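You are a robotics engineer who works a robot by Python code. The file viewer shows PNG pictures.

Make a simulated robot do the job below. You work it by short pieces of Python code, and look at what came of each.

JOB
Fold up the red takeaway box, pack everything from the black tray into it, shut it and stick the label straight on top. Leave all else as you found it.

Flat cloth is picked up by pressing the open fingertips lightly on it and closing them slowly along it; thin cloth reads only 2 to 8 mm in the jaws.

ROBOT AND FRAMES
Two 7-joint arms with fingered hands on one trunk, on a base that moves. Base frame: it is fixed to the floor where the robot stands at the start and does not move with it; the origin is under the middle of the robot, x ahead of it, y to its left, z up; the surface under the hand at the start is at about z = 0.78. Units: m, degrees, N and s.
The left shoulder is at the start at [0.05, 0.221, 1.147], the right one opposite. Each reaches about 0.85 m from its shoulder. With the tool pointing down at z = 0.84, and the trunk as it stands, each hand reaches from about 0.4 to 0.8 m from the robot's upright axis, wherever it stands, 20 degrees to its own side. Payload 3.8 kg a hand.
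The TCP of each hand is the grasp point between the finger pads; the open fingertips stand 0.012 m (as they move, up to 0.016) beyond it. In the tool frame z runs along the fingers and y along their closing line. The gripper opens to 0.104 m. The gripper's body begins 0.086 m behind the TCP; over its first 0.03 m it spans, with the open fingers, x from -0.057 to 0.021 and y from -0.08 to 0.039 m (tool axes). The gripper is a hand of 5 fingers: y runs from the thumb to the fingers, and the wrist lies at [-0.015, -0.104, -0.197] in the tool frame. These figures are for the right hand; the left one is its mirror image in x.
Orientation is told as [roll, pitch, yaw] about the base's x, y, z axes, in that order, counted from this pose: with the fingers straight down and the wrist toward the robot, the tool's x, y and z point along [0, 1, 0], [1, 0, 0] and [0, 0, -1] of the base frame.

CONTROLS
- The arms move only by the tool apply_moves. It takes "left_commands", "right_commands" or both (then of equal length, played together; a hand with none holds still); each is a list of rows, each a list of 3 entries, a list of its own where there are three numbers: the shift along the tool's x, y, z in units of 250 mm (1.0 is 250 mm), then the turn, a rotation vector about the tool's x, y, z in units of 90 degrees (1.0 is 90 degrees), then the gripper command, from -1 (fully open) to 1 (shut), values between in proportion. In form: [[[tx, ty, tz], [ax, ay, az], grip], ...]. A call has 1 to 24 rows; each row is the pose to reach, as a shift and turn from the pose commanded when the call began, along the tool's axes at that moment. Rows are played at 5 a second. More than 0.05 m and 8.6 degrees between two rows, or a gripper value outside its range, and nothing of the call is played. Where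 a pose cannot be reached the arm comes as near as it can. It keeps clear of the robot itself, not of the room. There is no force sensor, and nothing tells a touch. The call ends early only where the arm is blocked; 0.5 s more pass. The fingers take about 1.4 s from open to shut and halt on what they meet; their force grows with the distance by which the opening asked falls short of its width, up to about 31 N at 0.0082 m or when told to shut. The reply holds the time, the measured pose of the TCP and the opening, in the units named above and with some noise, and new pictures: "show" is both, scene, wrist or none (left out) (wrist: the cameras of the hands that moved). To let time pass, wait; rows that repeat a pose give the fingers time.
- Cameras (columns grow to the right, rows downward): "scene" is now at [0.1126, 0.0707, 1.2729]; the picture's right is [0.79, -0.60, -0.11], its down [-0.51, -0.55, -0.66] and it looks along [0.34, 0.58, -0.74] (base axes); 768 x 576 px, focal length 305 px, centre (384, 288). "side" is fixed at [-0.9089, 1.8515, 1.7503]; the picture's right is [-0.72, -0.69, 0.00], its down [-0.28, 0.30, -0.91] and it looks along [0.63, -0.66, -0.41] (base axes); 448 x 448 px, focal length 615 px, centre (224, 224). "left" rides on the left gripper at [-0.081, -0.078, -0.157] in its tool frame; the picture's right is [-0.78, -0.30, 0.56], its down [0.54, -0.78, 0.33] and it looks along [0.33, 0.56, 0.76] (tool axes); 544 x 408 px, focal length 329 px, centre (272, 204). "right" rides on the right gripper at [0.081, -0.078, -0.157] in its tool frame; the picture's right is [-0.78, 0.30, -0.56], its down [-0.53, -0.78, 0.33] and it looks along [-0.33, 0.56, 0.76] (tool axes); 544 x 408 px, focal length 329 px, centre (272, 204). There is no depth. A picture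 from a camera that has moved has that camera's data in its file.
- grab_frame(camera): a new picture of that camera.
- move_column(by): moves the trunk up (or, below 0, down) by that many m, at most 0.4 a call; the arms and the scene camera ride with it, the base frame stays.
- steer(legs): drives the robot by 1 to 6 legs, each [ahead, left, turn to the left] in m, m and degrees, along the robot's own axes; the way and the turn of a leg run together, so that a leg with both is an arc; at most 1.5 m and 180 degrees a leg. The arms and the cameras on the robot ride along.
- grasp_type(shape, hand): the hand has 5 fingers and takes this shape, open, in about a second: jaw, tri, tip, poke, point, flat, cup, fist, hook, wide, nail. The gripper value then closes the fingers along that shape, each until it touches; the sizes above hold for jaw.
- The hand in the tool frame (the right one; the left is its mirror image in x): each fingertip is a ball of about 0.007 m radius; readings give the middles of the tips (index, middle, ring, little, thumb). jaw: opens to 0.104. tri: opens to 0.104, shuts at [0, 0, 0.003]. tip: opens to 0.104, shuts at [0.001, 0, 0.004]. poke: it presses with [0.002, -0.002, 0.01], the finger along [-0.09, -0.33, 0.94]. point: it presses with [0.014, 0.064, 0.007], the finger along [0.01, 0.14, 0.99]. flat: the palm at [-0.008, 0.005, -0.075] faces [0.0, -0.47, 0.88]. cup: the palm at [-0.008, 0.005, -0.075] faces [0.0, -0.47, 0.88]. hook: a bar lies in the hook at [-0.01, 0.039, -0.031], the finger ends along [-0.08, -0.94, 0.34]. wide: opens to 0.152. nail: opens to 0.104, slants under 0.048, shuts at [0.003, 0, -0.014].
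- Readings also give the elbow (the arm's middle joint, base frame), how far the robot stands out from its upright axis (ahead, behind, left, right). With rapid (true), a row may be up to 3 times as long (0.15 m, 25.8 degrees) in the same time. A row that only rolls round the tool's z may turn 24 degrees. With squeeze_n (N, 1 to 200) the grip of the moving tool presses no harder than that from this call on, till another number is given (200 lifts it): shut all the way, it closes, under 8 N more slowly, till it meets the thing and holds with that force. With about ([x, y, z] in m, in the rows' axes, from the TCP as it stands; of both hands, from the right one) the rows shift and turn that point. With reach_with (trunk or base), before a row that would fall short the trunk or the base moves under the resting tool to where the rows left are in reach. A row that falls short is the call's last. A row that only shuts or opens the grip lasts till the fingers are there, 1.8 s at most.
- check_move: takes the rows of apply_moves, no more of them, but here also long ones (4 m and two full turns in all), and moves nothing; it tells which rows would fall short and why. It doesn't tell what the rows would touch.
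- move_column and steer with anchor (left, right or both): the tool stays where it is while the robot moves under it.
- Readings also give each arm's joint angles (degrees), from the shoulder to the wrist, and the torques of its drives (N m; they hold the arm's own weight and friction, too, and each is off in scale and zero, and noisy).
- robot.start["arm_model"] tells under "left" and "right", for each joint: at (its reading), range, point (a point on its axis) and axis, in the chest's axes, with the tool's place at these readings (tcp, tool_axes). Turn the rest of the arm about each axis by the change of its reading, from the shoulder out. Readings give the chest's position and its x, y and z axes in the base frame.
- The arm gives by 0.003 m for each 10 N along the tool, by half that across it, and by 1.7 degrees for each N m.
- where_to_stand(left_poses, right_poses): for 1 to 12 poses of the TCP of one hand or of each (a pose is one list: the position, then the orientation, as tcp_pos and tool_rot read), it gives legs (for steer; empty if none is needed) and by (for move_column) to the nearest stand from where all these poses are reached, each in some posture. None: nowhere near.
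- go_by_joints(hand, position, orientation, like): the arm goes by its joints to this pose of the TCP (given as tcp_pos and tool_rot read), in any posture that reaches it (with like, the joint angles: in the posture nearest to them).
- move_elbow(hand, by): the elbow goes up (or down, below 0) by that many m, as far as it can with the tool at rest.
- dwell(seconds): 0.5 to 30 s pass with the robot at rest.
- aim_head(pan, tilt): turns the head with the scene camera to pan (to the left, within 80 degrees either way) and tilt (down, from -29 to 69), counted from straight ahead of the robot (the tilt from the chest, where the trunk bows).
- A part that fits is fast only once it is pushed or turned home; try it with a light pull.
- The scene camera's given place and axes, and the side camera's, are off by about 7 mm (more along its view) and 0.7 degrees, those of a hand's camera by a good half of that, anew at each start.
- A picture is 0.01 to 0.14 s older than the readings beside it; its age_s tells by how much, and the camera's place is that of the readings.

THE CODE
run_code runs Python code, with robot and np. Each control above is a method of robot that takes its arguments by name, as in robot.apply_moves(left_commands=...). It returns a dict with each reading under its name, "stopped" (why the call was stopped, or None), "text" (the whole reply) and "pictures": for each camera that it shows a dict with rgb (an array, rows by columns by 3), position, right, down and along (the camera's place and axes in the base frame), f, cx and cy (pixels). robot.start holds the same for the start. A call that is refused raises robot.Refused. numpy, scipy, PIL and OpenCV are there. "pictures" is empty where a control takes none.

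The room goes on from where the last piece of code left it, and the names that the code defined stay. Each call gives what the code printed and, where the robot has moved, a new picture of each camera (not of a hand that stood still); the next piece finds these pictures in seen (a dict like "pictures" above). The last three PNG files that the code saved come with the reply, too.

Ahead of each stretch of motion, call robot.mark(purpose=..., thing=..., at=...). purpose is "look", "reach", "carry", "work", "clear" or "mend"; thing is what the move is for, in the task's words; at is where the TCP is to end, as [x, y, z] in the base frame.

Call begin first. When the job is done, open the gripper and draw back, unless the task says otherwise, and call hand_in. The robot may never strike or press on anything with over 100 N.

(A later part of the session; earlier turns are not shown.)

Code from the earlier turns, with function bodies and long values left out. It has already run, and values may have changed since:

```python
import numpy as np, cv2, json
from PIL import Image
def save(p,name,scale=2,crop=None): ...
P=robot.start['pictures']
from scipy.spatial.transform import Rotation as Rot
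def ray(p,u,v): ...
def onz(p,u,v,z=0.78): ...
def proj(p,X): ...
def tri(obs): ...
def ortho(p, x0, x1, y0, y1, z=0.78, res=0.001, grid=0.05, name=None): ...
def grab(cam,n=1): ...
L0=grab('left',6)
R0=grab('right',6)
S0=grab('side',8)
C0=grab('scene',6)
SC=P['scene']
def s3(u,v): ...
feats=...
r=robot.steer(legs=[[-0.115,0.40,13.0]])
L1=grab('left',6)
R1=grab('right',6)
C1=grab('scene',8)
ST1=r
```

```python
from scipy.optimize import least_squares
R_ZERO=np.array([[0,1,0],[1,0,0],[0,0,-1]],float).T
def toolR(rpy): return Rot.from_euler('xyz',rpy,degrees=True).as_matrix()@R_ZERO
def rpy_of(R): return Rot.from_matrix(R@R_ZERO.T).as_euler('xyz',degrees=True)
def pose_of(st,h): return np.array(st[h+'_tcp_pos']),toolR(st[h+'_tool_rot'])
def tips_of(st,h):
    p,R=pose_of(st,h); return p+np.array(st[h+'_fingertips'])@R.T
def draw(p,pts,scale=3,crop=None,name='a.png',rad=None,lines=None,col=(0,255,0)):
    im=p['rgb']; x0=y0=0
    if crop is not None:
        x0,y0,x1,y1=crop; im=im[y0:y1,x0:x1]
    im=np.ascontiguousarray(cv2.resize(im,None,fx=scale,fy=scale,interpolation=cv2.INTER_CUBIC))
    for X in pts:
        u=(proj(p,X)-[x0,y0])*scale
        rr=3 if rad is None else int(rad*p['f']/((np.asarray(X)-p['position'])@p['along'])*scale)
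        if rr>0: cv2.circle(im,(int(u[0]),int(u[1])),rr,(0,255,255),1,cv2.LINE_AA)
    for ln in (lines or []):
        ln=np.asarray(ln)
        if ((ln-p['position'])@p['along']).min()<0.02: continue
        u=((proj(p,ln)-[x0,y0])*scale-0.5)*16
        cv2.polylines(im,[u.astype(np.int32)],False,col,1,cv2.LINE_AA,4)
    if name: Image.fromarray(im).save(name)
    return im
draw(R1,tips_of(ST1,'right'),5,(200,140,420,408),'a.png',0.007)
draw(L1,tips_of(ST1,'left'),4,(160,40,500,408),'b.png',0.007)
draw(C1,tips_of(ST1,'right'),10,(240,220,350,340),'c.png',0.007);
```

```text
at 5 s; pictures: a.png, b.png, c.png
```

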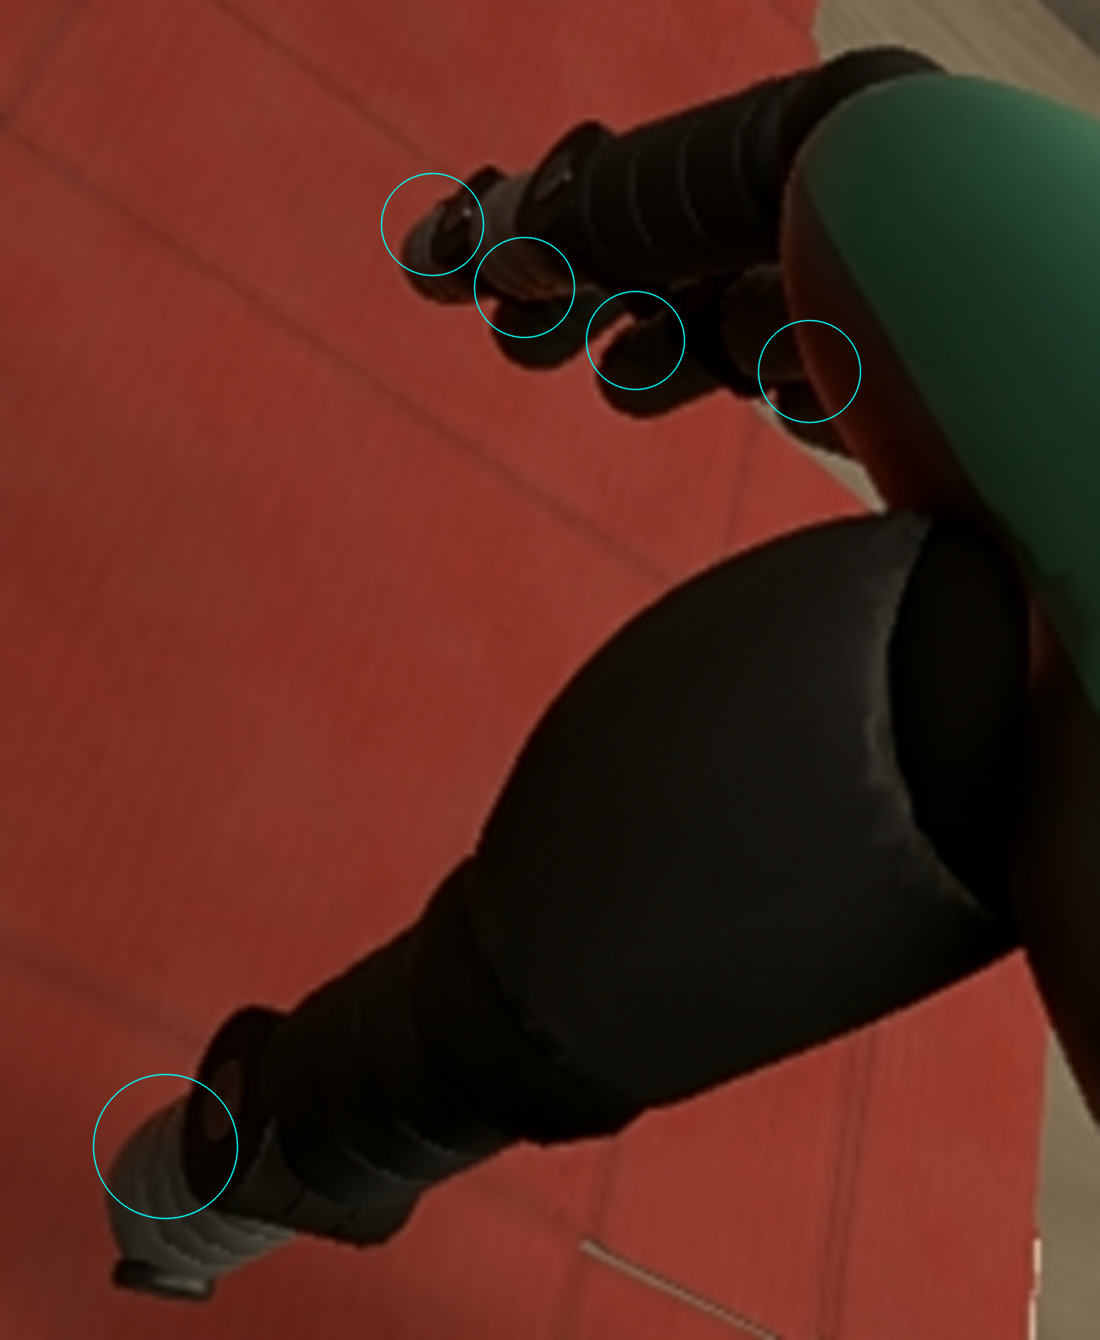

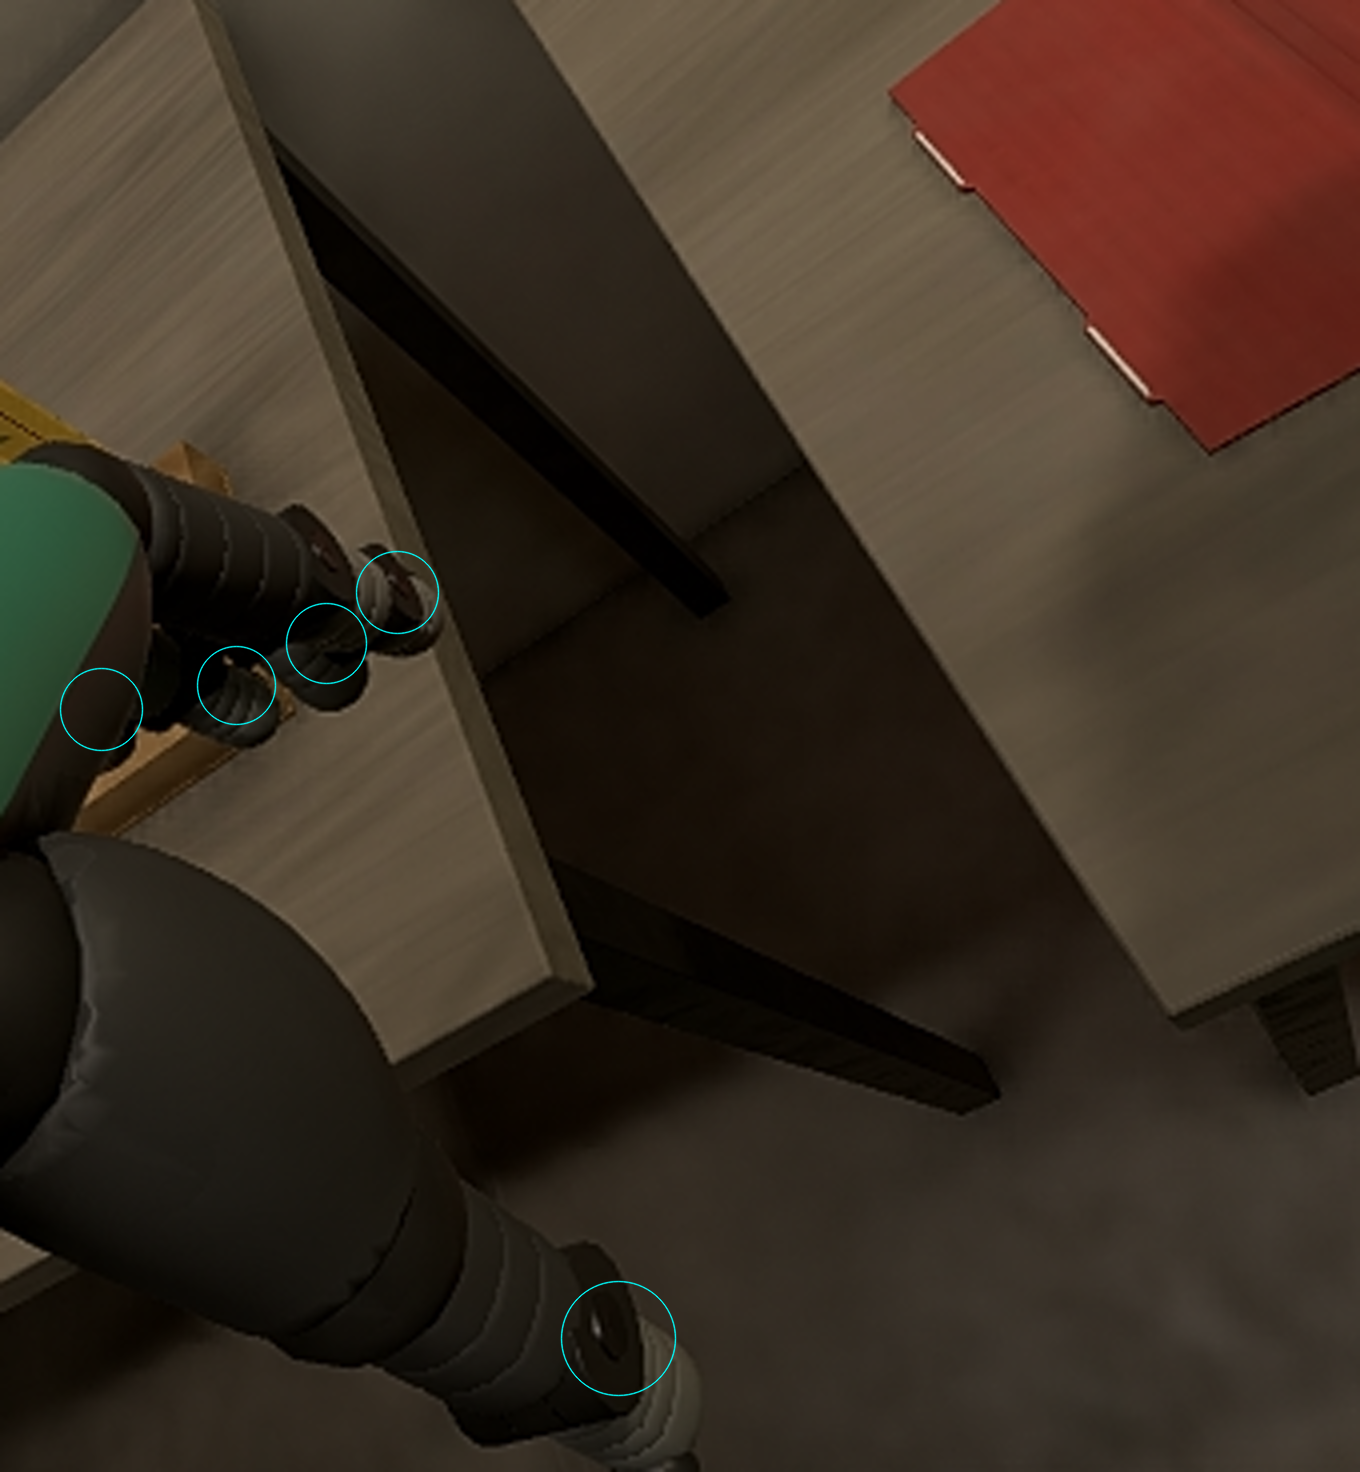

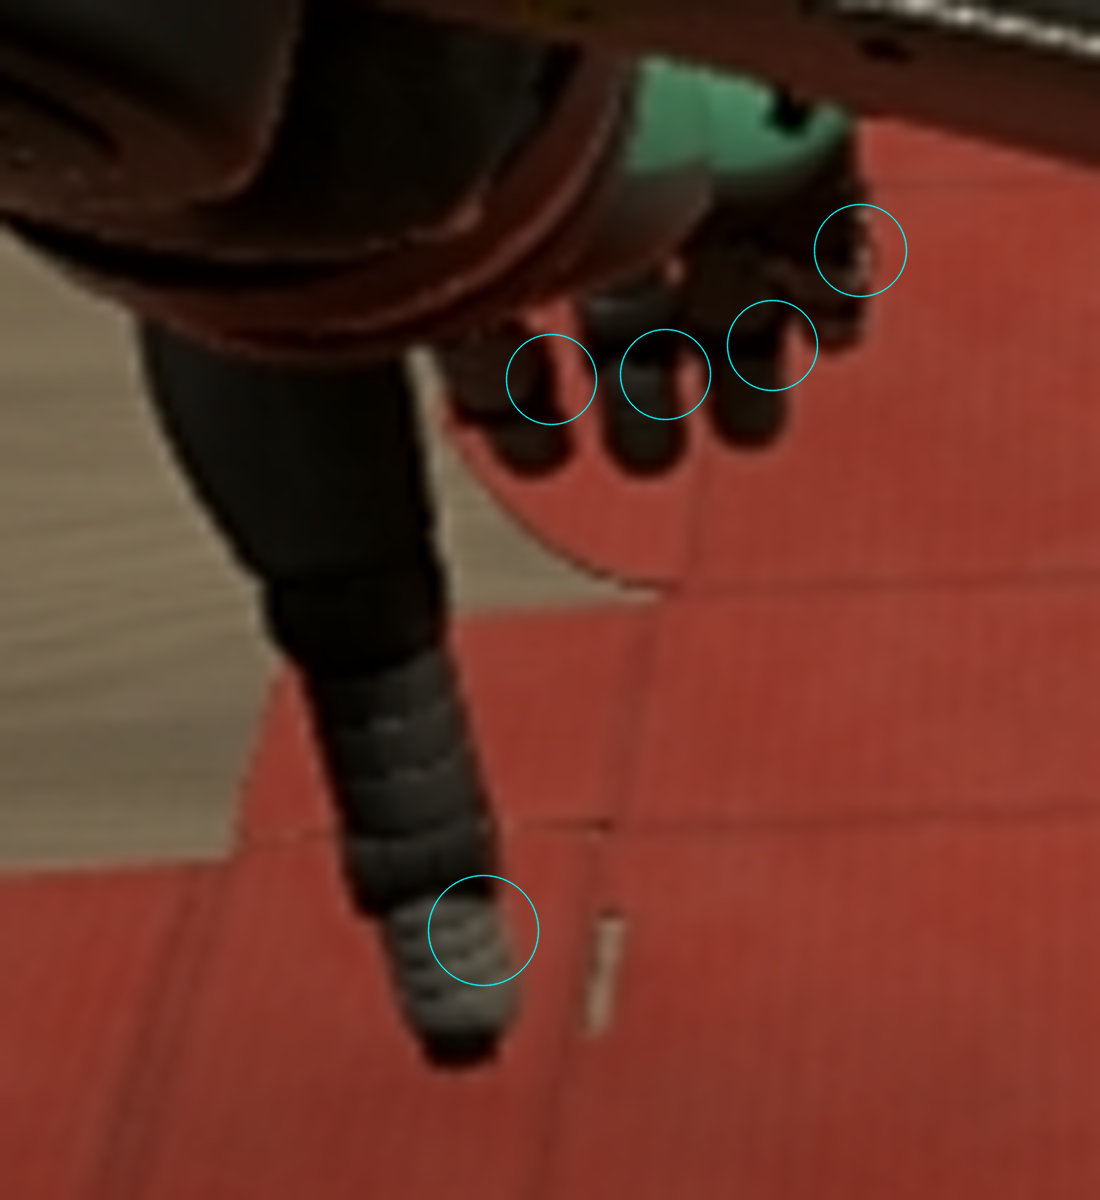

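```python
def corr(p,d):
    q=dict(p); A=np.stack([p['right'],p['down'],p['along']],1)
    q['position']=p['position']+A@d[:3]
    A2=A@Rot.from_rotvec(d[3:]).as_matrix()
    q['right'],q['down'],q['along']=A2[:,0],A2[:,1],A2[:,2]
    return q
OBS=[]  # (cam, pic, name, side, u, v, sigma)
def add(cam,p,sc,off,items,sig=0.5):
    for n,s,u,v in items: OBS.append((cam,p,n,s,off[0]+u/sc,off[1]+v/sc,sig))
add('left',L0,3,(0,0),[('IWb',-1,1479,210),('BCb',-1,1097,543),('BCf',-1,1533,943),('sb',-1,1167.5,625.5),('sf',-1,1388,832),('Eb',-1,1153,307),('Eb2',-1,1092,338),('LF',-1,909,199),('LF2',-1,987,253),('LF0',-1,962,446)])
add('right',R1,3,(0,0),[('IWb',1,209,242),('BCb',1,599,490),('BCf',1,365,880),('sb',1,563,572),('sf',1,443,773),('Eb',1,498,281),('Eb2',1,556,301),('LF',1,677,131),('LF2',1,625,205),('LF0',1,687,384),('FW',1,212,1133),('BCf',-1,949,1167)])
add('scene',C1,4,(180,200),[('IWb',1,169,436),('IWf',1,59,706),('IWb',-1,1239,384),('IWf',-1,1352,628),('BCb',1,483,410),('BCf',1,432,697),('BCb',-1,953,388),('BCf',-1,1013,662),('sb',1,482,469),('sf',1,457,616),('sb',-1,953,446),('sf',-1,984,586),('FW',1,410,871),('FW',-1,1043,824),('Ef',1,207,842),('Ef',-1,1225,771),('Eb',-1,1069,311)])
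add('left',L1,4,(160,40),[('IWb',1,889,92),('IWf',1,1211,453)])
add('right',R0,2.5,(0,0),[('IWb',-1,181,463)])
add('scene',SC,3,(260,140),[('IWb',-1,815,478),('IWf',-1,698,664),('IWb',1,194,208),('IWf',1,63,302),('BCb',-1,597,373),('BCf',-1,455,538),('sb',-1,557,405),('sf',-1,482,490),('sf',1,221,350),('LF',-1,801,243),('Eb',-1,739,367),('Ef',-1,500,675)],0.6)
add('scene',C0,2,(0,0),[('IWb',-1,489,691),('IWf',-1,486,856),('sb',-1,279,772),('sf',-1,248,880),('BCf',-1,240,935),('LF',-1,395,564)],0.8)
add('side',S0,4,(80,100),[('IWb',1,269,777),('IWf',1,454,834),('IWb',-1,660,494),('IWf',-1,819,529),('LF',1,125,650),('LF',-1,392,484)],0.7)
TOBS=[]
def addt(cam,p,st,h,sc,off,items,sig=1.5):
    T=tips_of(st,h)
    for i,u,v in items: TOBS.append((cam,p,T[i],off[0]+u/sc,off[1]+v/sc,sig*(2 if i==4 else 1)))
addt('right',R1,ST1,'right',5,(200,140),[(0,450,255),(1,540,320),(2,645,370),(4,172,1195)])
addt('left',L1,ST1,'left',4,(160,40),[(0,403,617),(1,328,672),(2,240,708),(4,645,1395)])
addt('scene',C1,ST1,'right',10,(240,220),[(0,530,435),(1,645,435),(2,748,408),(4,460,985)],1.0)
names=['IWb','IWf','BCb','BCf','sb','sf','Eb','Eb2','LF','LF2','LF0','FW','Ef']
init=dict(IWb=(.083,.30),IWf=(-.083,.30),BCb=(.093,.135),BCf=(-.093,.135),sb=(.048,.133),sf=(-.048,.133),Eb=(.155,.22),Eb2=(.166,.19),LF=(.32,.2),LF2=(.25,.2),LF0=(.17,.125),FW=(-.17,.135),Ef=(-.155,.22))
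cams=['scene','left','right','side']
def unpack(x):
    D={c:x[6*i:6*i+6] for i,c in enumerate(cams)}
    cx,cy,th,z=x[24:28]
    M={n:x[28+2*i:30+2*i] for i,n in enumerate(names)}
    dzs=x[28+2*len(names):]
    return D,(cx,cy,th,z),M,dzs
def resid(x):
    D,(cx,cy,th,z),M,dzs=unpack(x); r=[]
    c,s_=np.cos(th),np.sin(th)
    for cam,p,n,s,u,v,sig in OBS:
        a,b=M[n][0],M[n][1]*s
        dz=0
        if n[:2]=='IW': dz=dzs[0 if s>0 else 1]
        if n in('LF','LF2'): dz=dzs[2 if s>0 else 3]
        if n in('FW','Ef'): dz=dzs[4]
        X=[cx+c*a-s_*b,cy+s_*a+c*b,z+dz]
        r+=list((proj(corr(p,D[cam]),X)-[u,v])/sig)
    for cam,p,X,u,v,sig in TOBS:
        r+=list((proj(corr(p,D[cam]),X)-[u,v])/sig)
    for cn in cams:
        k=1 if cn in('scene','side') else 0.55
        r+=list(D[cn][:3]/(k*np.array([.004,.004,.007])))+list(D[cn][3:]/(k*np.radians(0.6)))
    r+=[(M['sb'][0]+M['sf'][0])/1e-4,(M['sb'][1]-M['sf'][1])/3e-4,(M['BCb'][0]+M['BCf'][0])/1e-3,(M['BCb'][1]-M['BCf'][1])/1e-3,(M['IWb'][0]+M['IWf'][0])/5e-4,(M['IWb'][1]-M['IWf'][1])/5e-4,(z-0.781)/0.006]
    r+=list(dzs/0.004)
    return np.array(r)
x0=np.r_[np.zeros(24),0.385,0.52,np.radians(13),0.78,np.ravel([init[n] for n in names]),np.zeros(5)]
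sol=least_squares(resid,x0,x_scale=0.001,loss='soft_l1')
D,BP,M,dzs=unpack(sol.x)
cov=np.linalg.inv(sol.jac.T@sol.jac); sd=np.sqrt(np.diag(cov))
np.set_printoptions(precision=4,suppress=True,linewidth=170)
for c in cams: print(c,D[c][:3],np.degrees(D[c][3:]))
print(BP,np.degrees(BP[2]),sd[24:28]); print({k:v.round(4) for k,v in M.items()}); print(dzs,sd[-5:])
rr=resid(sol.x); print(np.sqrt(np.mean(rr**2)))
for i,o in enumerate(OBS):
    e=rr[2*i:2*i+2]*o[6]
    if np.abs(e).max()>0.8: print(o[0],o[2],o[3],e)
print(rr[2*len(OBS):2*len(OBS)+24])
```

```text
scene [ 0.0045 -0.007  -0.0061] [0.1504 0.0335 0.0102]
left [-0.002  -0.0019  0.0041] [ 0.8764  0.3282 -0.3082]
right [-0.0009 -0.0042 -0.0001] [ 0.0794 -0.3218 -0.0317]
side [-0.0002 -0.0004  0.0021] [ 0.2132 -0.2183  0.5928]
(np.float64(0.39525650046834526), np.float64(0.5130943635516959), np.float64(0.2254467113755378), np.float64(0.7813317477704081)) 12.917145066922322 [0.0008 0.0006 0.0012 0.0011]
{'IWb': array([0.0853, 0.3087]), 'IWf': array([-0.0854,  0.3086]), 'BCb': array([0.0939, 0.1364]), 'BCf': array([-0.0928,  0.1363]), 'sb': array([0.0488, 0.1314]), 'sf': array([-0.0488,  0.1314]), 'Eb': array([0.1576, 0.2219]), 'Eb2': array([0.1688, 0.1974]), 'LF': array([0.3215, 0.2   ]), 'LF2': array([0.2501, 0.1997]), 'LF0': array([0.1771, 0.1269]), 'FW': array([-0.1736,  0.1349]), 'Ef': array([-0.1557,  0.2218])}
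[ 0.0012  0.0002  0.0001  0.0011 -0.0007] [0.0009 0.001  0.0019 0.0018 0.0015]
0.7280470681213455
scene BCf 1 [0.802  0.0901]
scene IWf -1 [-0.9512  0.1403]
scene IWf 1 [-1.1275 -0.1962]
scene BCb -1 [-1.     -0.2787]
scene BCf -1 [-2.1068 -0.9702]
scene BCf -1 [-0.7311  0.9623]
scene LF -1 [ 1.0448 -0.599 ]
[-0.1863  0.3853 -0.0536  0.0385  0.7456  0.4219  0.751  -0.1858 -0.2863  0.8917  0.1507  0.2937 -0.6011  1.2711 -1.2709  0.3406  0.2095  0.1805 -0.0611 -0.3279  0.2588
 -0.5083  0.0685  0.2671]
at 5 s; pictures: none, as the robot has not moved
```

```python
W0=np.array([BP[0],BP[1],0.0]); WTH=BP[2]; RW=Rot.from_euler('z',WTH).as_matrix()
def w2b(X): return np.asarray(X,float)@RW.T+W0
def b2w(X): return (np.asarray(X,float)-W0)@RW
def toW(p,cam):
    q=corr(p,D[cam]); q['position']=b2w(q['position'])
    for k in('right','down','along'): q[k]=q[k]@RW
    return q
def G(cam,n=4): return toW(grab(cam,n),cam)
ZT=0.7813
ortho(toW(R1,'right'),-0.2,0.45,-0.15,0.4,z=ZT,res=0.0005,grid=0.02,name='a.png')
ortho(toW(C1,'scene'),-0.25,0.55,-0.9,0.45,z=ZT,res=0.001,grid=0.05,name='b.png')
ortho(toW(L0,'left'),-0.2,0.45,-0.4,0.15,z=ZT,res=0.0005,grid=0.02,name='c.png');
```

```text
at 5 s; pictures: a.png, b.png, c.png
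```

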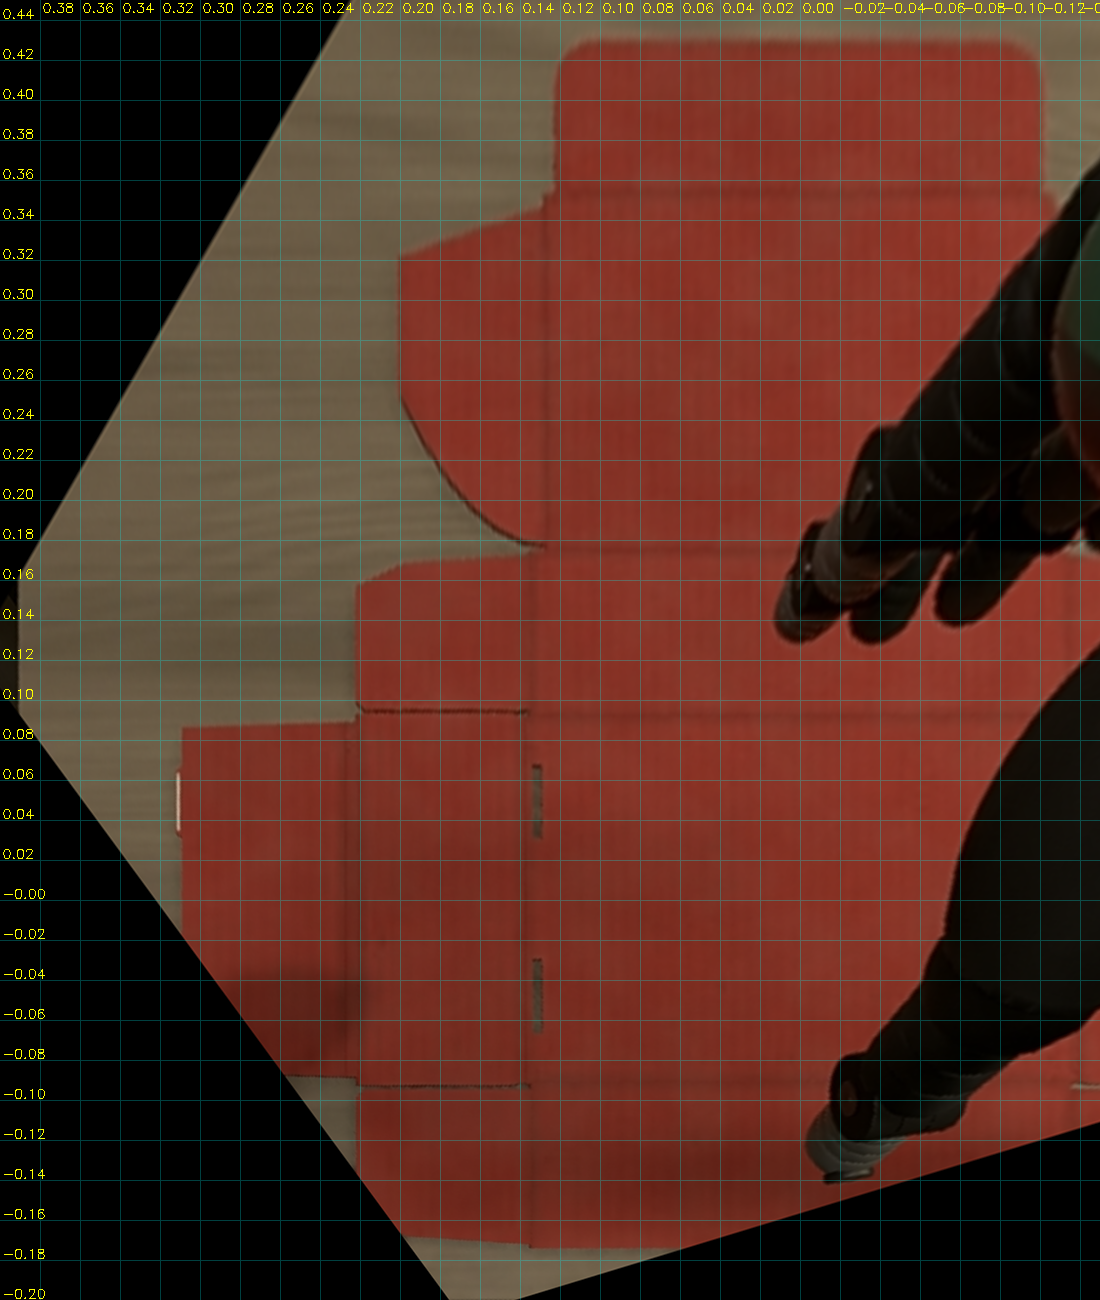

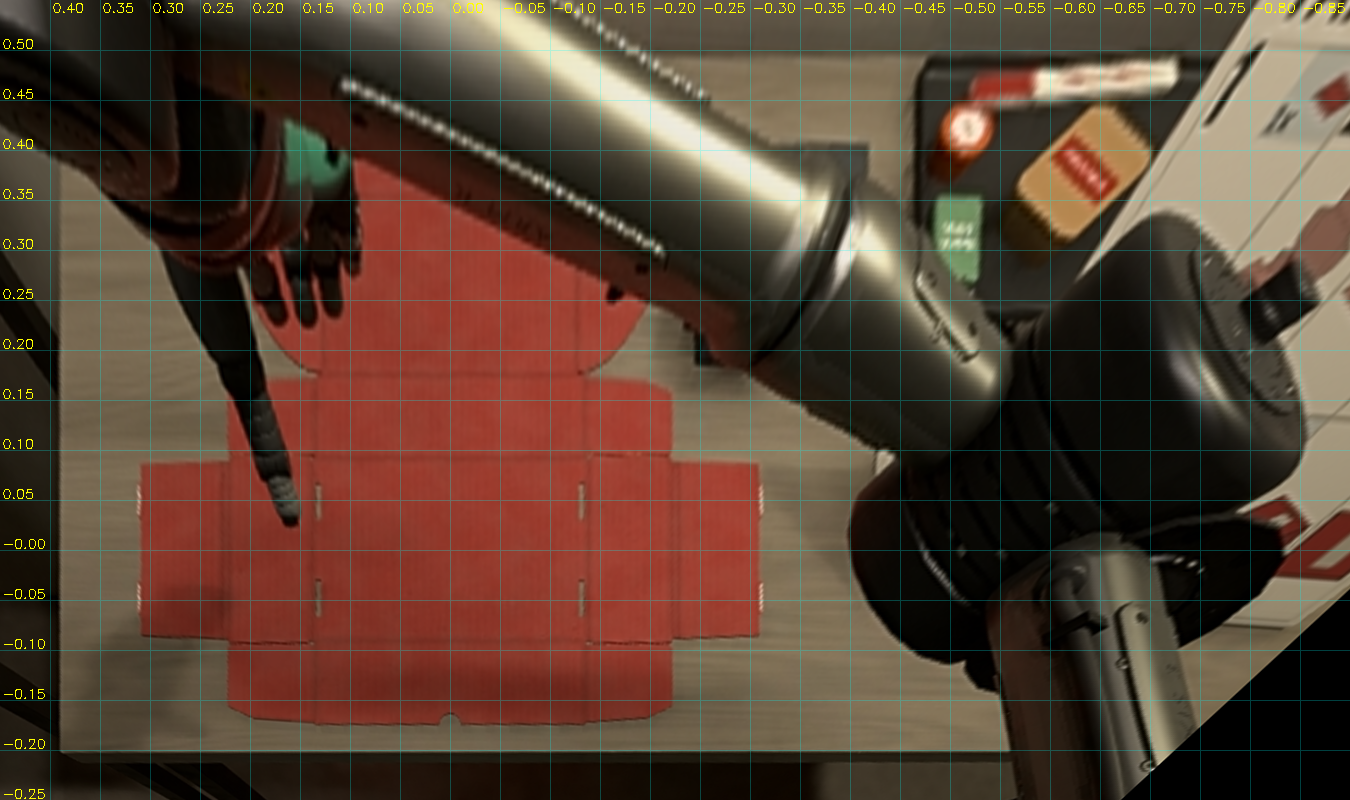

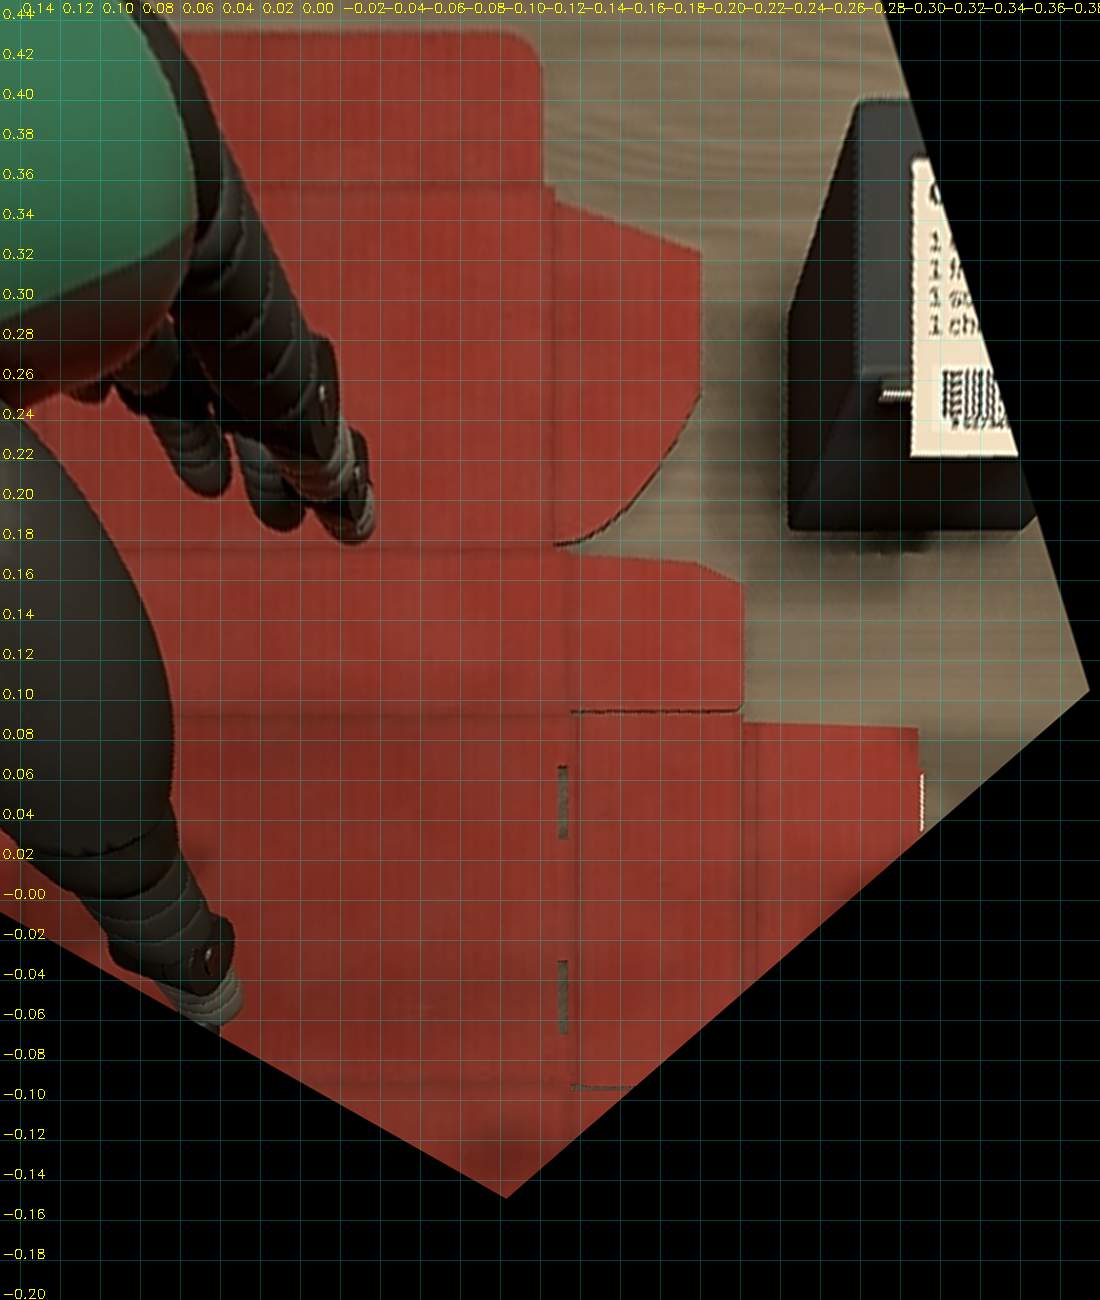

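```python
AM=robot.start['arm_model']
def fk(h,q):
    m=AM[h]; T=np.eye(4); pts=[];axs=[]
    for i in range(7):
        p=np.array(m['point'][i]);a=np.array(m['axis'][i]);a=a/np.linalg.norm(a)
        pts.append(T[:3,:3]@p+T[:3,3]);axs.append(T[:3,:3]@a)
        Rj=Rot.from_rotvec(a*np.radians(q[i]-m['at'][i])).as_matrix()
        J=np.eye(4);J[:3,:3]=Rj;J[:3,3]=p-Rj@p;T=T@J
    return T[:3,:3]@np.array(m['tcp'])+T[:3,3],T[:3,:3]@np.array(m['tool_axes']).T,np.array(pts),np.array(axs)
def chestW(st,dz=0,da=0,db=0):
    return b2w(st['chest position'])+[da,db,dz],RW.T@np.array(st['chest axes']).T
def ik(h,p,R,q0,ch,iters=80,wmid=0.02):
    cp,cR=ch; pc=cR.T@(np.asarray(p)-cp); Rc=cR.T@R
    rg=np.array(AM[h]['range']); q=np.array(q0,float); mid=rg.mean(1); hw=(rg[:,1]-rg[:,0])/2
    for it in range(iters):
        x,Rr,pts,axs=fk(h,q)
        e=np.r_[pc-x,0.25*Rot.from_matrix(Rc@Rr.T).as_rotvec()]
        J=np.r_[np.cross(axs,x-pts).T,0.25*axs.T]
        Ji=J.T@np.linalg.inv(J@J.T+1e-4*np.eye(6))
        g=-((q-mid)/hw)**5*wmid*5
        dq=np.degrees(Ji@e+(np.eye(7)-Ji@J)@g)
        m=np.abs(dq).max()
        if m>12:dq*=12/m
        q=np.clip(q+dq,rg[:,0]+2,rg[:,1]-2)
        if np.linalg.norm(e)<2e-4 and it>6: break
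    x,Rr,pts,axs=fk(h,q)
    err=(np.linalg.norm(pc-x),np.degrees(np.linalg.norm(Rot.from_matrix(Rc@Rr.T).as_rotvec())))
    return q,err,pts@cR.T+cp
# orientation in the work frame: tilt>0 swings the fingers forward (wrist sinks), lean about the hand's heading, then yaw
def ori(yaw=0,tilt=0,lean=0): return Rot.from_euler('ZXY',[yaw,lean,-tilt],degrees=True).as_matrix()@R_ZERO
ST=ST1
def poseW(st,h):
    p,R=pose_of(st,h); return b2w(p),RW.T@R
def tipsW(st,h): return b2w(tips_of(st,h))
CMD={};GRIP={'left':-1.0,'right':-1.0}
def sync(h=None):
    for k in ([h] if h else ['left','right']): CMD[k]=poseW(ST,k)
sync()
for h in('left','right'):
    x,Rr,pts,_=fk(h,ST[h+'_joint angles']);cp,cR=chestW(ST);print(h,cR@x+cp,poseW(ST,h)[0]); print(pts@cR.T+cp)
tests=[('left',[0.0,0.06,0.79],ori(-80,0)),('left',[0.0,0.06,0.79],ori(-45,0)),('right',[-0.14,-0.06,0.82],ori(0,35)),('right',[-0.05,-0.06,0.87],ori(0,35)),('left',[0.22,0.17,0.82],ori(-60,35)),('left',[0.06,0.17,0.95],ori(-70,35,40)),('right',[0.0,-0.06,0.79],ori(80,0)),('right',[-0.05,-0.2,0.82],ori(0,35))]
for dz in(0,0.1,0.2):
    print('dz',dz)
    for h,p,R in tests:
        q0=[30,30,0,100,0,0,0] if False else ST[h+'_joint angles']
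        q,e,pts=ik(h,p,R,q0,chestW(ST,dz)); print(h,p,q.round(0),np.round(e,3),'elbow',pts[3].round(2))
```

```text
left [-0.1849  0.458   0.9696] [-0.1861  0.459   0.969 ]
[[-0.5167  0.1518  1.1472]
 [-0.5172  0.2208  1.1472]
 [-0.5342  0.2853  1.0903]
 [-0.55    0.4504  0.9672]
 [-0.4604  0.4752  1.0242]
 [-0.2892  0.472   1.1671]
 [-0.2561  0.4723  1.123 ]]
right [-0.0853  0.0897  0.9945] [-0.0855  0.0907  0.9941]
[[-0.5142 -0.1523  1.1467]
 [-0.5137 -0.2214  1.1466]
 [-0.4291 -0.2348  1.1282]
 [-0.2255 -0.2384  1.0934]
 [-0.1941 -0.138   1.1218]
 [-0.1897  0.0737  1.1917]
 [-0.1566  0.074   1.1478]]
dz 0
left [0.0, 0.06, 0.79] [ 53.  19. -40.  70.  69. -75. -54.] [0.    0.001] elbow [-0.3   0.3   0.96]
left [0.0, 0.06, 0.79] [ 44.  23. -40.  88.  45. -66. -10.] [0.    0.001] elbow [-0.34  0.32  0.94]
right [-0.14, -0.06, 0.82] [ 115.   -0. -145.  130. -162.   98.  -21.] [0.046 5.764] elbow [-0.23 -0.2   1.21]
right [-0.05, -0.06, 0.87] [ 122.   12. -145.  123. -162.   82.  -34.] [0.005 2.868] elbow [-0.24 -0.26  1.24]
left [0.22, 0.17, 0.82] [  75.    9.  -13.    7.   93.  -63. -101.] [0.074 2.254] elbow [-0.24  0.26  1.06]
left [0.06, 0.17, 0.95] [ 37.  32. -12.  89.  95. -59. -96.] [0.    0.002] elbow [-0.37  0.37  0.94]
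right [0.0, -0.06, 0.79] [  68.   26.  -66.   65.  -89.   63. -170.] [ 0.043 63.683] elbow [-0.27 -0.32  1.02]
right [-0.05, -0.2, 0.82] [  85.   65. -117.  132. -162.   70.  -70.] [ 0.136 39.026] elbow [-0.37 -0.47  1.1 ]
dz 0.1
left [0.0, 0.06, 0.79] [ 49.  13. -39.  55.  67. -67. -67.] [0.    0.001] elbow [-0.31  0.27  1.04]
left [0.0, 0.06, 0.79] [ 38.  17. -38.  75.  42. -55. -19.] [0. 0.] elbow [-0.36  0.29  1.01]
right [-0.14, -0.06, 0.82] [  98.   -5. -145.  114. -162.   98.  -18.] [ 0.075 12.085] elbow [-0.22 -0.18  1.22]
right [-0.05, -0.06, 0.87] [ 107.    4. -145.  110. -162.   84.  -27.] [0.038 9.677] elbow [-0.22 -0.22  1.27]
left [0.22, 0.17, 0.82] [  68.    6.   -9.    5.   94.  -60. -110.] [0.115 2.64 ] elbow [-0.25  0.25  1.13]
left [0.06, 0.17, 0.95] [  31.   27.  -11.   79.   97.  -58. -112.] [0.    0.003] elbow [-0.39  0.35  1.02]
right [0.0, -0.06, 0.79] [  64.   14.  -62.   39.  -88.   58. -170.] [ 0.055 82.618] elbow [-0.27 -0.26  1.09]
right [-0.05, -0.2, 0.82] [ 103.   25. -145.  112. -162.   78.  -24.] [ 0.054 30.915] elbow [-0.24 -0.32  1.24]
dz 0.2
left [0.0, 0.06, 0.79] [ 60.  -3. -38.   7.  77. -54. -97.] [0.008 0.259] elbow [-0.27  0.19  1.19]
left [0.0, 0.06, 0.79] [ 38.   9. -38.  51.  46. -40. -34.] [0. 0.] elbow [-0.35  0.25  1.11]
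right [-0.14, -0.06, 0.82] [  80.   -5. -145.   93. -162.   93.  -19.] [ 0.068 20.202] elbow [-0.25 -0.18  1.23]
right [-0.05, -0.06, 0.87] [  90.   -1. -145.   91. -162.   81.  -24.] [ 0.048 17.446] elbow [-0.23 -0.2   1.28]
left [0.22, 0.17, 0.82] [  62.    4.   -6.    4.   96.  -56. -118.] [0.165 3.554] elbow [-0.26  0.24  1.2 ]
left [0.06, 0.17, 0.95] [  32.   20.  -10.   60.  100.  -60. -132.] [0.    0.005] elbow [-0.38  0.32  1.11]
right [0.0, -0.06, 0.79] [  61.    1.  -57.   10.  -80.   52. -170.] [  0.066 108.514] elbow [-0.27 -0.2   1.18]
right [-0.05, -0.2, 0.82] [  86.   13. -145.   91. -162.   76.  -14.] [ 0.074 36.183] elbow [-0.24 -0.27  1.26]
at 5 s; pictures: none, as the robot has not moved
```

```python
import itertools
ql=np.array(ST['left_joint angles']); xl,Rl,_,_=fk('left',ql)
for sg in itertools.product([1,-1],repeat=4):
    q=ql*np.array([1,1,sg[0],1,sg[1],sg[2],sg[3]])
    x,Rr,_,_=fk('right',q)
    if np.linalg.norm(x-xl*[1,-1,1])<0.02: print(sg,x,xl)
rng=np.random.default_rng(0)
def ik_multi(h,p,R,ch,n=12):
    rg=np.array(AM[h]['range']); out=[]
    for i in range(n):
        q0=rg.mean(1)+(rg[:,1]-rg[:,0])*rng.uniform(-.35,.35,7)
        q,e,pts=ik(h,p,R,q0,ch,iters=60)
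        if e[0]<0.002 and e[1]<1:
            out.append((np.min(np.minimum(q-rg[:,0],rg[:,1]-q)),q,pts))
    out.sort(key=lambda t:-t[0]); return out
for h,p,R in [('right',[-0.14,-0.06,0.82],ori(0,35)),('right',[0.0,-0.06,0.79],ori(80,0)),('right',[-0.0855,0.09,0.994],ori(0,0))]:
    print(h,p)
    for m,q,pts in ik_multi(h,p,R,chestW(ST),10)[:5]: print('  ',round(m),q.round(0),pts[3].round(2))
```

```text
(1, 1, 1, 1) [ 0.3956 -0.4555 -0.1287] [ 0.3957  0.4551 -0.1285]
(1, 1, 1, -1) [ 0.3953 -0.4569 -0.1291] [ 0.3957  0.4551 -0.1285]
right [-0.14, -0.06, 0.82]
   15 [ 48.  44. -91. 129. 147.  87. -87.] [-0.37 -0.4   0.97]
   3 [-31. -20. -22. 129. -39. -23.  10.] [-0.67 -0.11  0.92]
   3 [-31. -20. -22. 129. -39. -23.  10.] [-0.67 -0.11  0.92]
right [0.0, -0.06, 0.79]
   44 [  56.   24.  -47.   72. -105.   71.  128.] [-0.3  -0.32  0.98]
   36 [  93.   31. -111.   72.  -52.   42.  121.] [-0.25 -0.34  1.11]
   33 [ 47.  13. -27.  72.  59. -82. -57.] [-0.31 -0.27  0.94]
   27 [ 44.   6. -17.  72.  48. -88. -61.] [-0.32 -0.24  0.93]
   7 [ 109.   20. -140.   72.  -11.   33.   99.] [-0.23 -0.3   1.18]
right [-0.0855, 0.09, 0.994]
   14 [  90.   10.  -75.  101.   46. -101.   80.] [-0.22 -0.24  1.11]
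   12 [  88.   10.  -73.  101. -136.  103. -101.] [-0.22 -0.24  1.1 ]
   7 [  80.    7.  -66.  101.   35. -108.   73.] [-0.23 -0.23  1.06]
at 5 s; pictures: none, as the robot has not moved
```

```python
QA=np.array([40,25,-30,90,45,-70,-10.])
def margin(h,q):
    rg=np.array(AM[h]['range']); return np.min(np.minimum(q-rg[:,0],rg[:,1]-q))
def at(pt,off,R): return np.asarray(pt,float)-R@np.asarray(off,float)
th=[0,-0.025,-0.005]
tests=[('left',at([-0.18,0.08,0.787],th,ori(0,20)),ori(0,20)),('left',at([-0.18,0.08,0.787],th,ori(-20,20)),ori(-20,20)),('left',at([-0.07,0.08,0.85],th,ori(-20,10)),ori(-20,10)),
('left',at([0.21,0.18,0.787],th,ori(-40,20)),ori(-40,20)),('left',at([0.24,0.19,0.787],th,ori(-60,20)),ori(-60,20)),('right',[0,-0.05,0.79],ori(80,0)),('right',[0,-0.05,0.79],ori(60,0))]
for da,dz in[(0,0),(0.05,0),(0.08,0),(0.08,0.05),(0.05,-0.05)]:
    print(da,dz)
    for h,p,R in tests:
        q,e,pts=ik(h,p,R,QA,chestW(ST,dz,da)); print('  ',h,np.round(p,2),q.round(0),np.round(e,3),round(margin(h,q)),'elbow',pts[3].round(2))
```

```text
0 0
   left [-0.15  0.08  0.79] [ -6.  20. -35. 131. -30. -64.  45.] [0.    0.001] 13 elbow [-0.56  0.3   0.87]
   left [-0.16  0.07  0.79] [ -7.  28. -29. 133.  -5. -51.  25.] [0. 0.] 11 elbow [-0.56  0.34  0.88]
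   left [-0.05  0.07  0.85] [ 28.  25. -32. 116.  17. -73.  22.] [0.    0.001] 28 elbow [-0.4   0.33  0.9 ]
   left [0.23 0.16 0.79] [ 70.   7. -25.  18.  79. -42. -69.] [0.051 0.987] 16 elbow [-0.25  0.24  1.03]
   left [0.25 0.17 0.79] [ 71.   8. -22.  18.  79. -58. -84.] [0.111 3.833] 16 elbow [-0.25  0.25  1.04]
   right [ 0.   -0.05  0.79] [ 52.  18. -39.  71.  67. -76. -53.] [0.    0.001] 39 elbow [-0.3  -0.29  0.96]
   right [ 0.   -0.05  0.79] [ 46.  21. -37.  82.  55. -70. -29.] [0.    0.001] 44 elbow [-0.32 -0.31  0.94]
0.05 0
   left [-0.15  0.08  0.79] [-16.  23. -38. 137. -38. -63.  48.] [0.    0.002] 7 elbow [-0.56  0.32  0.88]
   left [-0.16  0.07  0.79] [-17.  30. -29. 139. -12. -49.  28.] [0. 0.] 5 elbow [-0.56  0.35  0.9 ]
   left [-0.05  0.07  0.85] [ 21.  28. -32. 127.  14. -75.  25.] [0.    0.001] 17 elbow [-0.39  0.34  0.89]
   left [0.23 0.16 0.79] [ 66.  10. -20.  25.  73. -45. -67.] [0.    0.008] 23 elbow [-0.21  0.26  1.02]
   left [0.25 0.17 0.79] [ 69.  11. -23.  21.  82. -58. -84.] [0.057 3.941] 19 elbow [-0.2   0.27  1.03]
   right [ 0.   -0.05  0.79] [ 44.  24. -39.  87.  66. -76. -46.] [0.    0.001] 39 elbow [-0.28 -0.32  0.94]
   right [ 0.   -0.05  0.79] [ 38.  26. -37.  96.  52. -71. -23.] [0.    0.001] 44 elbow [-0.31 -0.33  0.92]
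0.08 0
   left [-0.15  0.08  0.79] [-22.  24. -39. 140. -44. -62.  50.] [0.    0.003] 4 elbow [-0.55  0.32  0.9 ]
   left [-0.16  0.07  0.79] [-19.  38. -33. 142. -20. -50.  39.] [0.006 0.677] 2 elbow [-0.53  0.39  0.92]
   left [-0.05  0.07  0.85] [ 16.  29. -32. 132.  12. -76.  27.] [0.    0.001] 12 elbow [-0.38  0.35  0.89]
   left [0.23 0.16 0.79] [ 54.  16. -22.  48.  69. -47. -53.] [0.    0.001] 39 elbow [-0.22  0.29  0.97]
   left [0.25 0.17 0.79] [ 77.   8. -20.   4.  82. -61. -93.] [0.037 1.411] 2 elbow [-0.16  0.25  1.07]
   right [ 0.   -0.05  0.79] [ 40.  27. -38.  95.  65. -76. -42.] [0.    0.001] 39 elbow [-0.27 -0.34  0.93]
   right [ 0.   -0.05  0.79] [ 34.  28. -36. 103.  51. -71. -20.] [0.    0.001] 41 elbow [-0.3  -0.34  0.92]
0.08 0.05
   left [-0.15  0.08  0.79] [-26.  19. -35. 132. -48. -51.  52.] [0.    0.001] 12 elbow [-0.58  0.3   0.95]
   left [-0.16  0.07  0.79] [-27.  26. -27. 134. -20. -38.  27.] [0.    0.001] 10 elbow [-0.57  0.34  0.96]
   left [-0.05  0.07  0.85] [ 10.  28. -33. 127.   7. -68.  25.] [0.    0.001] 17 elbow [-0.4   0.35  0.93]
   left [0.23 0.16 0.79] [ 56.  12. -21.  35.  75. -43. -66.] [0.    0.002] 33 elbow [-0.21  0.27  1.02]
   left [0.25 0.17 0.79] [ 73.   7. -19.   4.  84. -58. -98.] [0.055 1.815] 2 elbow [-0.16  0.25  1.1 ]
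   right [ 0.   -0.05  0.79] [ 37.  26. -40.  89.  64. -71. -48.] [0.    0.001] 44 elbow [-0.28 -0.33  0.97]
   right [ 0.   -0.05  0.79] [ 31.  27. -38.  98.  49. -65. -24.] [0.    0.001] 46 elbow [-0.31 -0.34  0.96]
0.05 -0.05
   left [-0.15  0.08  0.79] [-11.  23. -40. 142. -34. -73.  44.] [0.018 2.335] 2 elbow [-0.54  0.32  0.83]
   left [-0.16  0.07  0.79] [-10.  36. -32. 142.  -9. -60.  33.] [0.04  4.826] 2 elbow [-0.52  0.38  0.86]
   left [-0.05  0.07  0.85] [ 28.  28. -32. 130.  19. -84.  26.] [0.    0.002] 14 elbow [-0.36  0.34  0.86]
   left [0.23 0.16 0.79] [ 63.  14. -22.  40.  68. -50. -53.] [0.    0.001] 37 elbow [-0.22  0.28  0.96]
   left [0.25 0.17 0.79] [ 73.  11. -23.  22.  81. -61. -80.] [0.044 3.6  ] 20 elbow [-0.19  0.27  1.  ]
   right [ 0.   -0.05  0.79] [ 48.  25. -37.  91.  68. -81. -41.] [0.    0.002] 34 elbow [-0.27 -0.33  0.9 ]
   right [ 0.   -0.05  0.79] [ 42.  26. -35. 100.  54. -77. -19.] [0.    0.001] 38 elbow [-0.29 -0.33  0.89]
at 5 s; pictures: none, as the robot has not moved
```

```python
from scipy.spatial.transform import Slerp
LOG=[]
def upd(r):
    global ST
    ST=r; LOG.append({k:v for k,v in r.items() if k not in('pictures','text')})
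    if r.get('stopped'): print('STOPPED:',r['stopped'])
    return r
def ypr(R):
    y,l,t=Rot.from_matrix(R@R_ZERO.T).as_euler('ZXY',degrees=True); return np.round([y,-t,l],1)
def rep(hs=('left','right'),tips=False):
    for h in hs:
        p,R=poseW(ST,h)
        print(h,'p',p.round(4),'err mm',((p-CMD[h][0])*1e3).round(1),'ytl',ypr(R),'gap',ST[h+'_finger_gap'],'q',np.round(ST[h+'_joint angles']),'tq',ST[h+'_joint torques'])
        if tips: print('   tips tool',ST[h+'_fingertips'],'\n   tips W',tipsW(ST,h).round(4).tolist())
def mark(purpose,thing,p): robot.mark(purpose=purpose,thing=thing,at=[float(v) for v in w2b(p).round(4)])
def traj(h,wps,n=None,v=0.04,w=7.5,start=None,ease=True):
    """wps: list of (p,R,grip[,speed]); None keeps the former value. Gives rows (p,R,g) in the work frame."""
    p,R=CMD[h] if start is None else start[:2]; g=GRIP[h] if start is None else start[2]
    Ps=[np.array(p,float)];Rs=[R];Gs=[g];T=[0.]
    for wp in wps:
        p2=Ps[-1] if wp[0] is None else np.array(wp[0],float); R2=Rs[-1] if wp[1] is None else wp[1]
        g2=Gs[-1] if len(wp)<3 or wp[2] is None else wp[2]; vv=wp[3] if len(wp)>3 else v
        ang=np.degrees(np.linalg.norm(Rot.from_matrix(Rs[-1].T@R2).as_rotvec()))
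        T.append(T[-1]+max(np.linalg.norm(p2-Ps[-1])/vv,ang/w,abs(g2-Gs[-1])/0.3,1e-3));Ps.append(p2);Rs.append(R2);Gs.append(g2)
    L=T[-1]; N=max(int(np.ceil(L+(1.0 if ease and L>2 else 0)-1e-6)),1)
    if n is not None: N=max(N,n)
    wt=np.ones(N)
    if ease and N>=4 and N>=L+1-1e-6: wt[0]=0.55;wt[-1]=0.45
    ts=np.clip(np.cumsum(wt)/wt.sum()*L,0,L)
    sl=Slerp(T,Rot.from_matrix(np.array(Rs))); Ps=np.array(Ps)
    return [(np.array([np.interp(t,T,Ps[:,k]) for k in range(3)]),sl([t]).as_matrix()[0],float(np.interp(t,T,Gs))) for t in ts]
def rel(h,rows):
    p0,R0=CMD[h]
    return [[list(map(float,R0.T@(p-p0)/0.25)),list(map(float,Rot.from_matrix(R0.T@R).as_rotvec()/(np.pi/2))),float(np.clip(g,-1,1))] for p,R,g in rows]
def play(left=None,right=None,**kw):
    rows={h:list(x) for h,x in(('left',left),('right',right)) if x}
    N=max(len(x) for x in rows.values())
    for h in rows: rows[h]+= [rows[h][-1]]*(N-len(rows[h]))
    k=int(np.ceil(N/24)); step=int(np.ceil(N/k))
    for i in range(0,N,step):
        a={h+'_commands':rel(h,x[i:i+step]) for h,x in rows.items()}
        r=upd(robot.apply_moves(**a,**kw))
        if r['stopped'] or 'short' in r['text']:
            print(r['text'].split('time:')[0]); 
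            for h,x in rows.items(): sync(h); GRIP[h]=x[i:i+step][-1][2]
            return False
        for h,x in rows.items():
            p,R,g=x[i:i+step][-1]; CMD[h]=(np.array(p),R);GRIP[h]=g
    return True
def both(lw,rw,**k):
    n=max(len(traj('left',lw,**k)),len(traj('right',rw,**k)))
    return dict(left=traj('left',lw,n=n,**k),right=traj('right',rw,n=n,**k))
def simrows(h,rows,q=None,ch=None,show=True):
    q=np.array(ST[h+'_joint angles']) if q is None else q; ch=ch or chestW(ST); worst=(0,0);mm=999;out=[]
    for p,R,g in rows:
        q,e,pts=ik(h,p,R,q,ch,iters=25); worst=np.maximum(worst,e); mm=min(mm,margin(h,q)); out.append((q,pts))
    if show: print(h,len(rows),'rows worst',np.round(worst,3),'margin',round(mm),'q',q.round(0),'elbow',pts[3].round(2))
    return out
def gap2g(gap,full=0.104): return 1-2*gap/full
def gojoints(h,p,R,like=None):
    kw={} if like is None else dict(like=[float(v) for v in like])
    r=upd(robot.go_by_joints(hand=h,position=[float(v) for v in w2b(p)],orientation=[float(v) for v in rpy_of(RW@R)],**kw)); sync(h); return r
mark('reach','floor of the red box',[-0.015,-0.055,0.87])
r=gojoints('right',[-0.015,-0.055,0.87],ori(80,0),[50,20,-39,80,62,-80,-45])
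mark('reach','front wall of the red box',[-0.16,0.08,0.83])
r=upd(robot.grasp_type(shape='nail',hand='left'))
rep(tips=True); print(r['text'][:300])
```

```text
left p [-0.1854  0.4593  0.9693] err mm [0.7 0.3 0.3] ytl [0.4 0.1 0. ] gap 0.103 q [ -8.  47.  47. 125.  62. -93.   1.] tq [4.28, 10.05, 4.63, 3.21, 0.07, 0.73, -0.07]
   tips tool [[-0.0003, 0.058, 0.0034], [0.0086, -0.0037, -0.0448], [0.0262, -0.0068, -0.051], [0.0371, -0.0091, -0.0557], [0.0001, -0.0585, 0.0018]] 
   tips W [[-0.1274, 0.4594, 0.966], [-0.1892, 0.4678, 1.0141], [-0.1924, 0.4854, 1.0203], [-0.1948, 0.4963, 1.025], [-0.2439, 0.459, 0.9674]]
right p [-0.0147 -0.0549  0.87  ] err mm [ 0.1 -0.   0. ] ytl [80. -0.  0.] gap 0.1038 q [ 54.  21. -34.  82.  68. -85. -45.] tq [12.85, 0.87, 4.86, 6.49, 0.45, 0.62, -0.12]
   tips tool [[0.0062, 0.0575, 0.0029], [-0.0108, 0.0587, 0.0038], [-0.0279, 0.0589, -0.0008], [-0.0436, 0.0565, -0.0194], [-0.0001, -0.0586, 0.0016]] 
   tips W [[-0.0108, 0.0028, 0.8671], [0.0061, 0.001, 0.8662], [0.023, -0.0017, 0.8708], [0.0381, -0.0068, 0.8894], [-0.0248, -0.1126, 0.8684]]
time: 11.3
left_tcp_pos: [0.1119, 0.9193, 0.9693]
left_tool_rot: [0.0, -0.1, 13.3]
left_finger_gap: 0.103
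left_shape: nail
left_fingertips: [[-0.0003, 0.058, 0.0034], [0.0086, -0.0037, -0.0448], [0.0262, -0.0068, -0.051], [0.0371, -0.0091, -0.0557], [0.0001, -0.0585, 0.0018]]
left_joint angles: [-8.
at 11 s; pictures: scene, right, side
```

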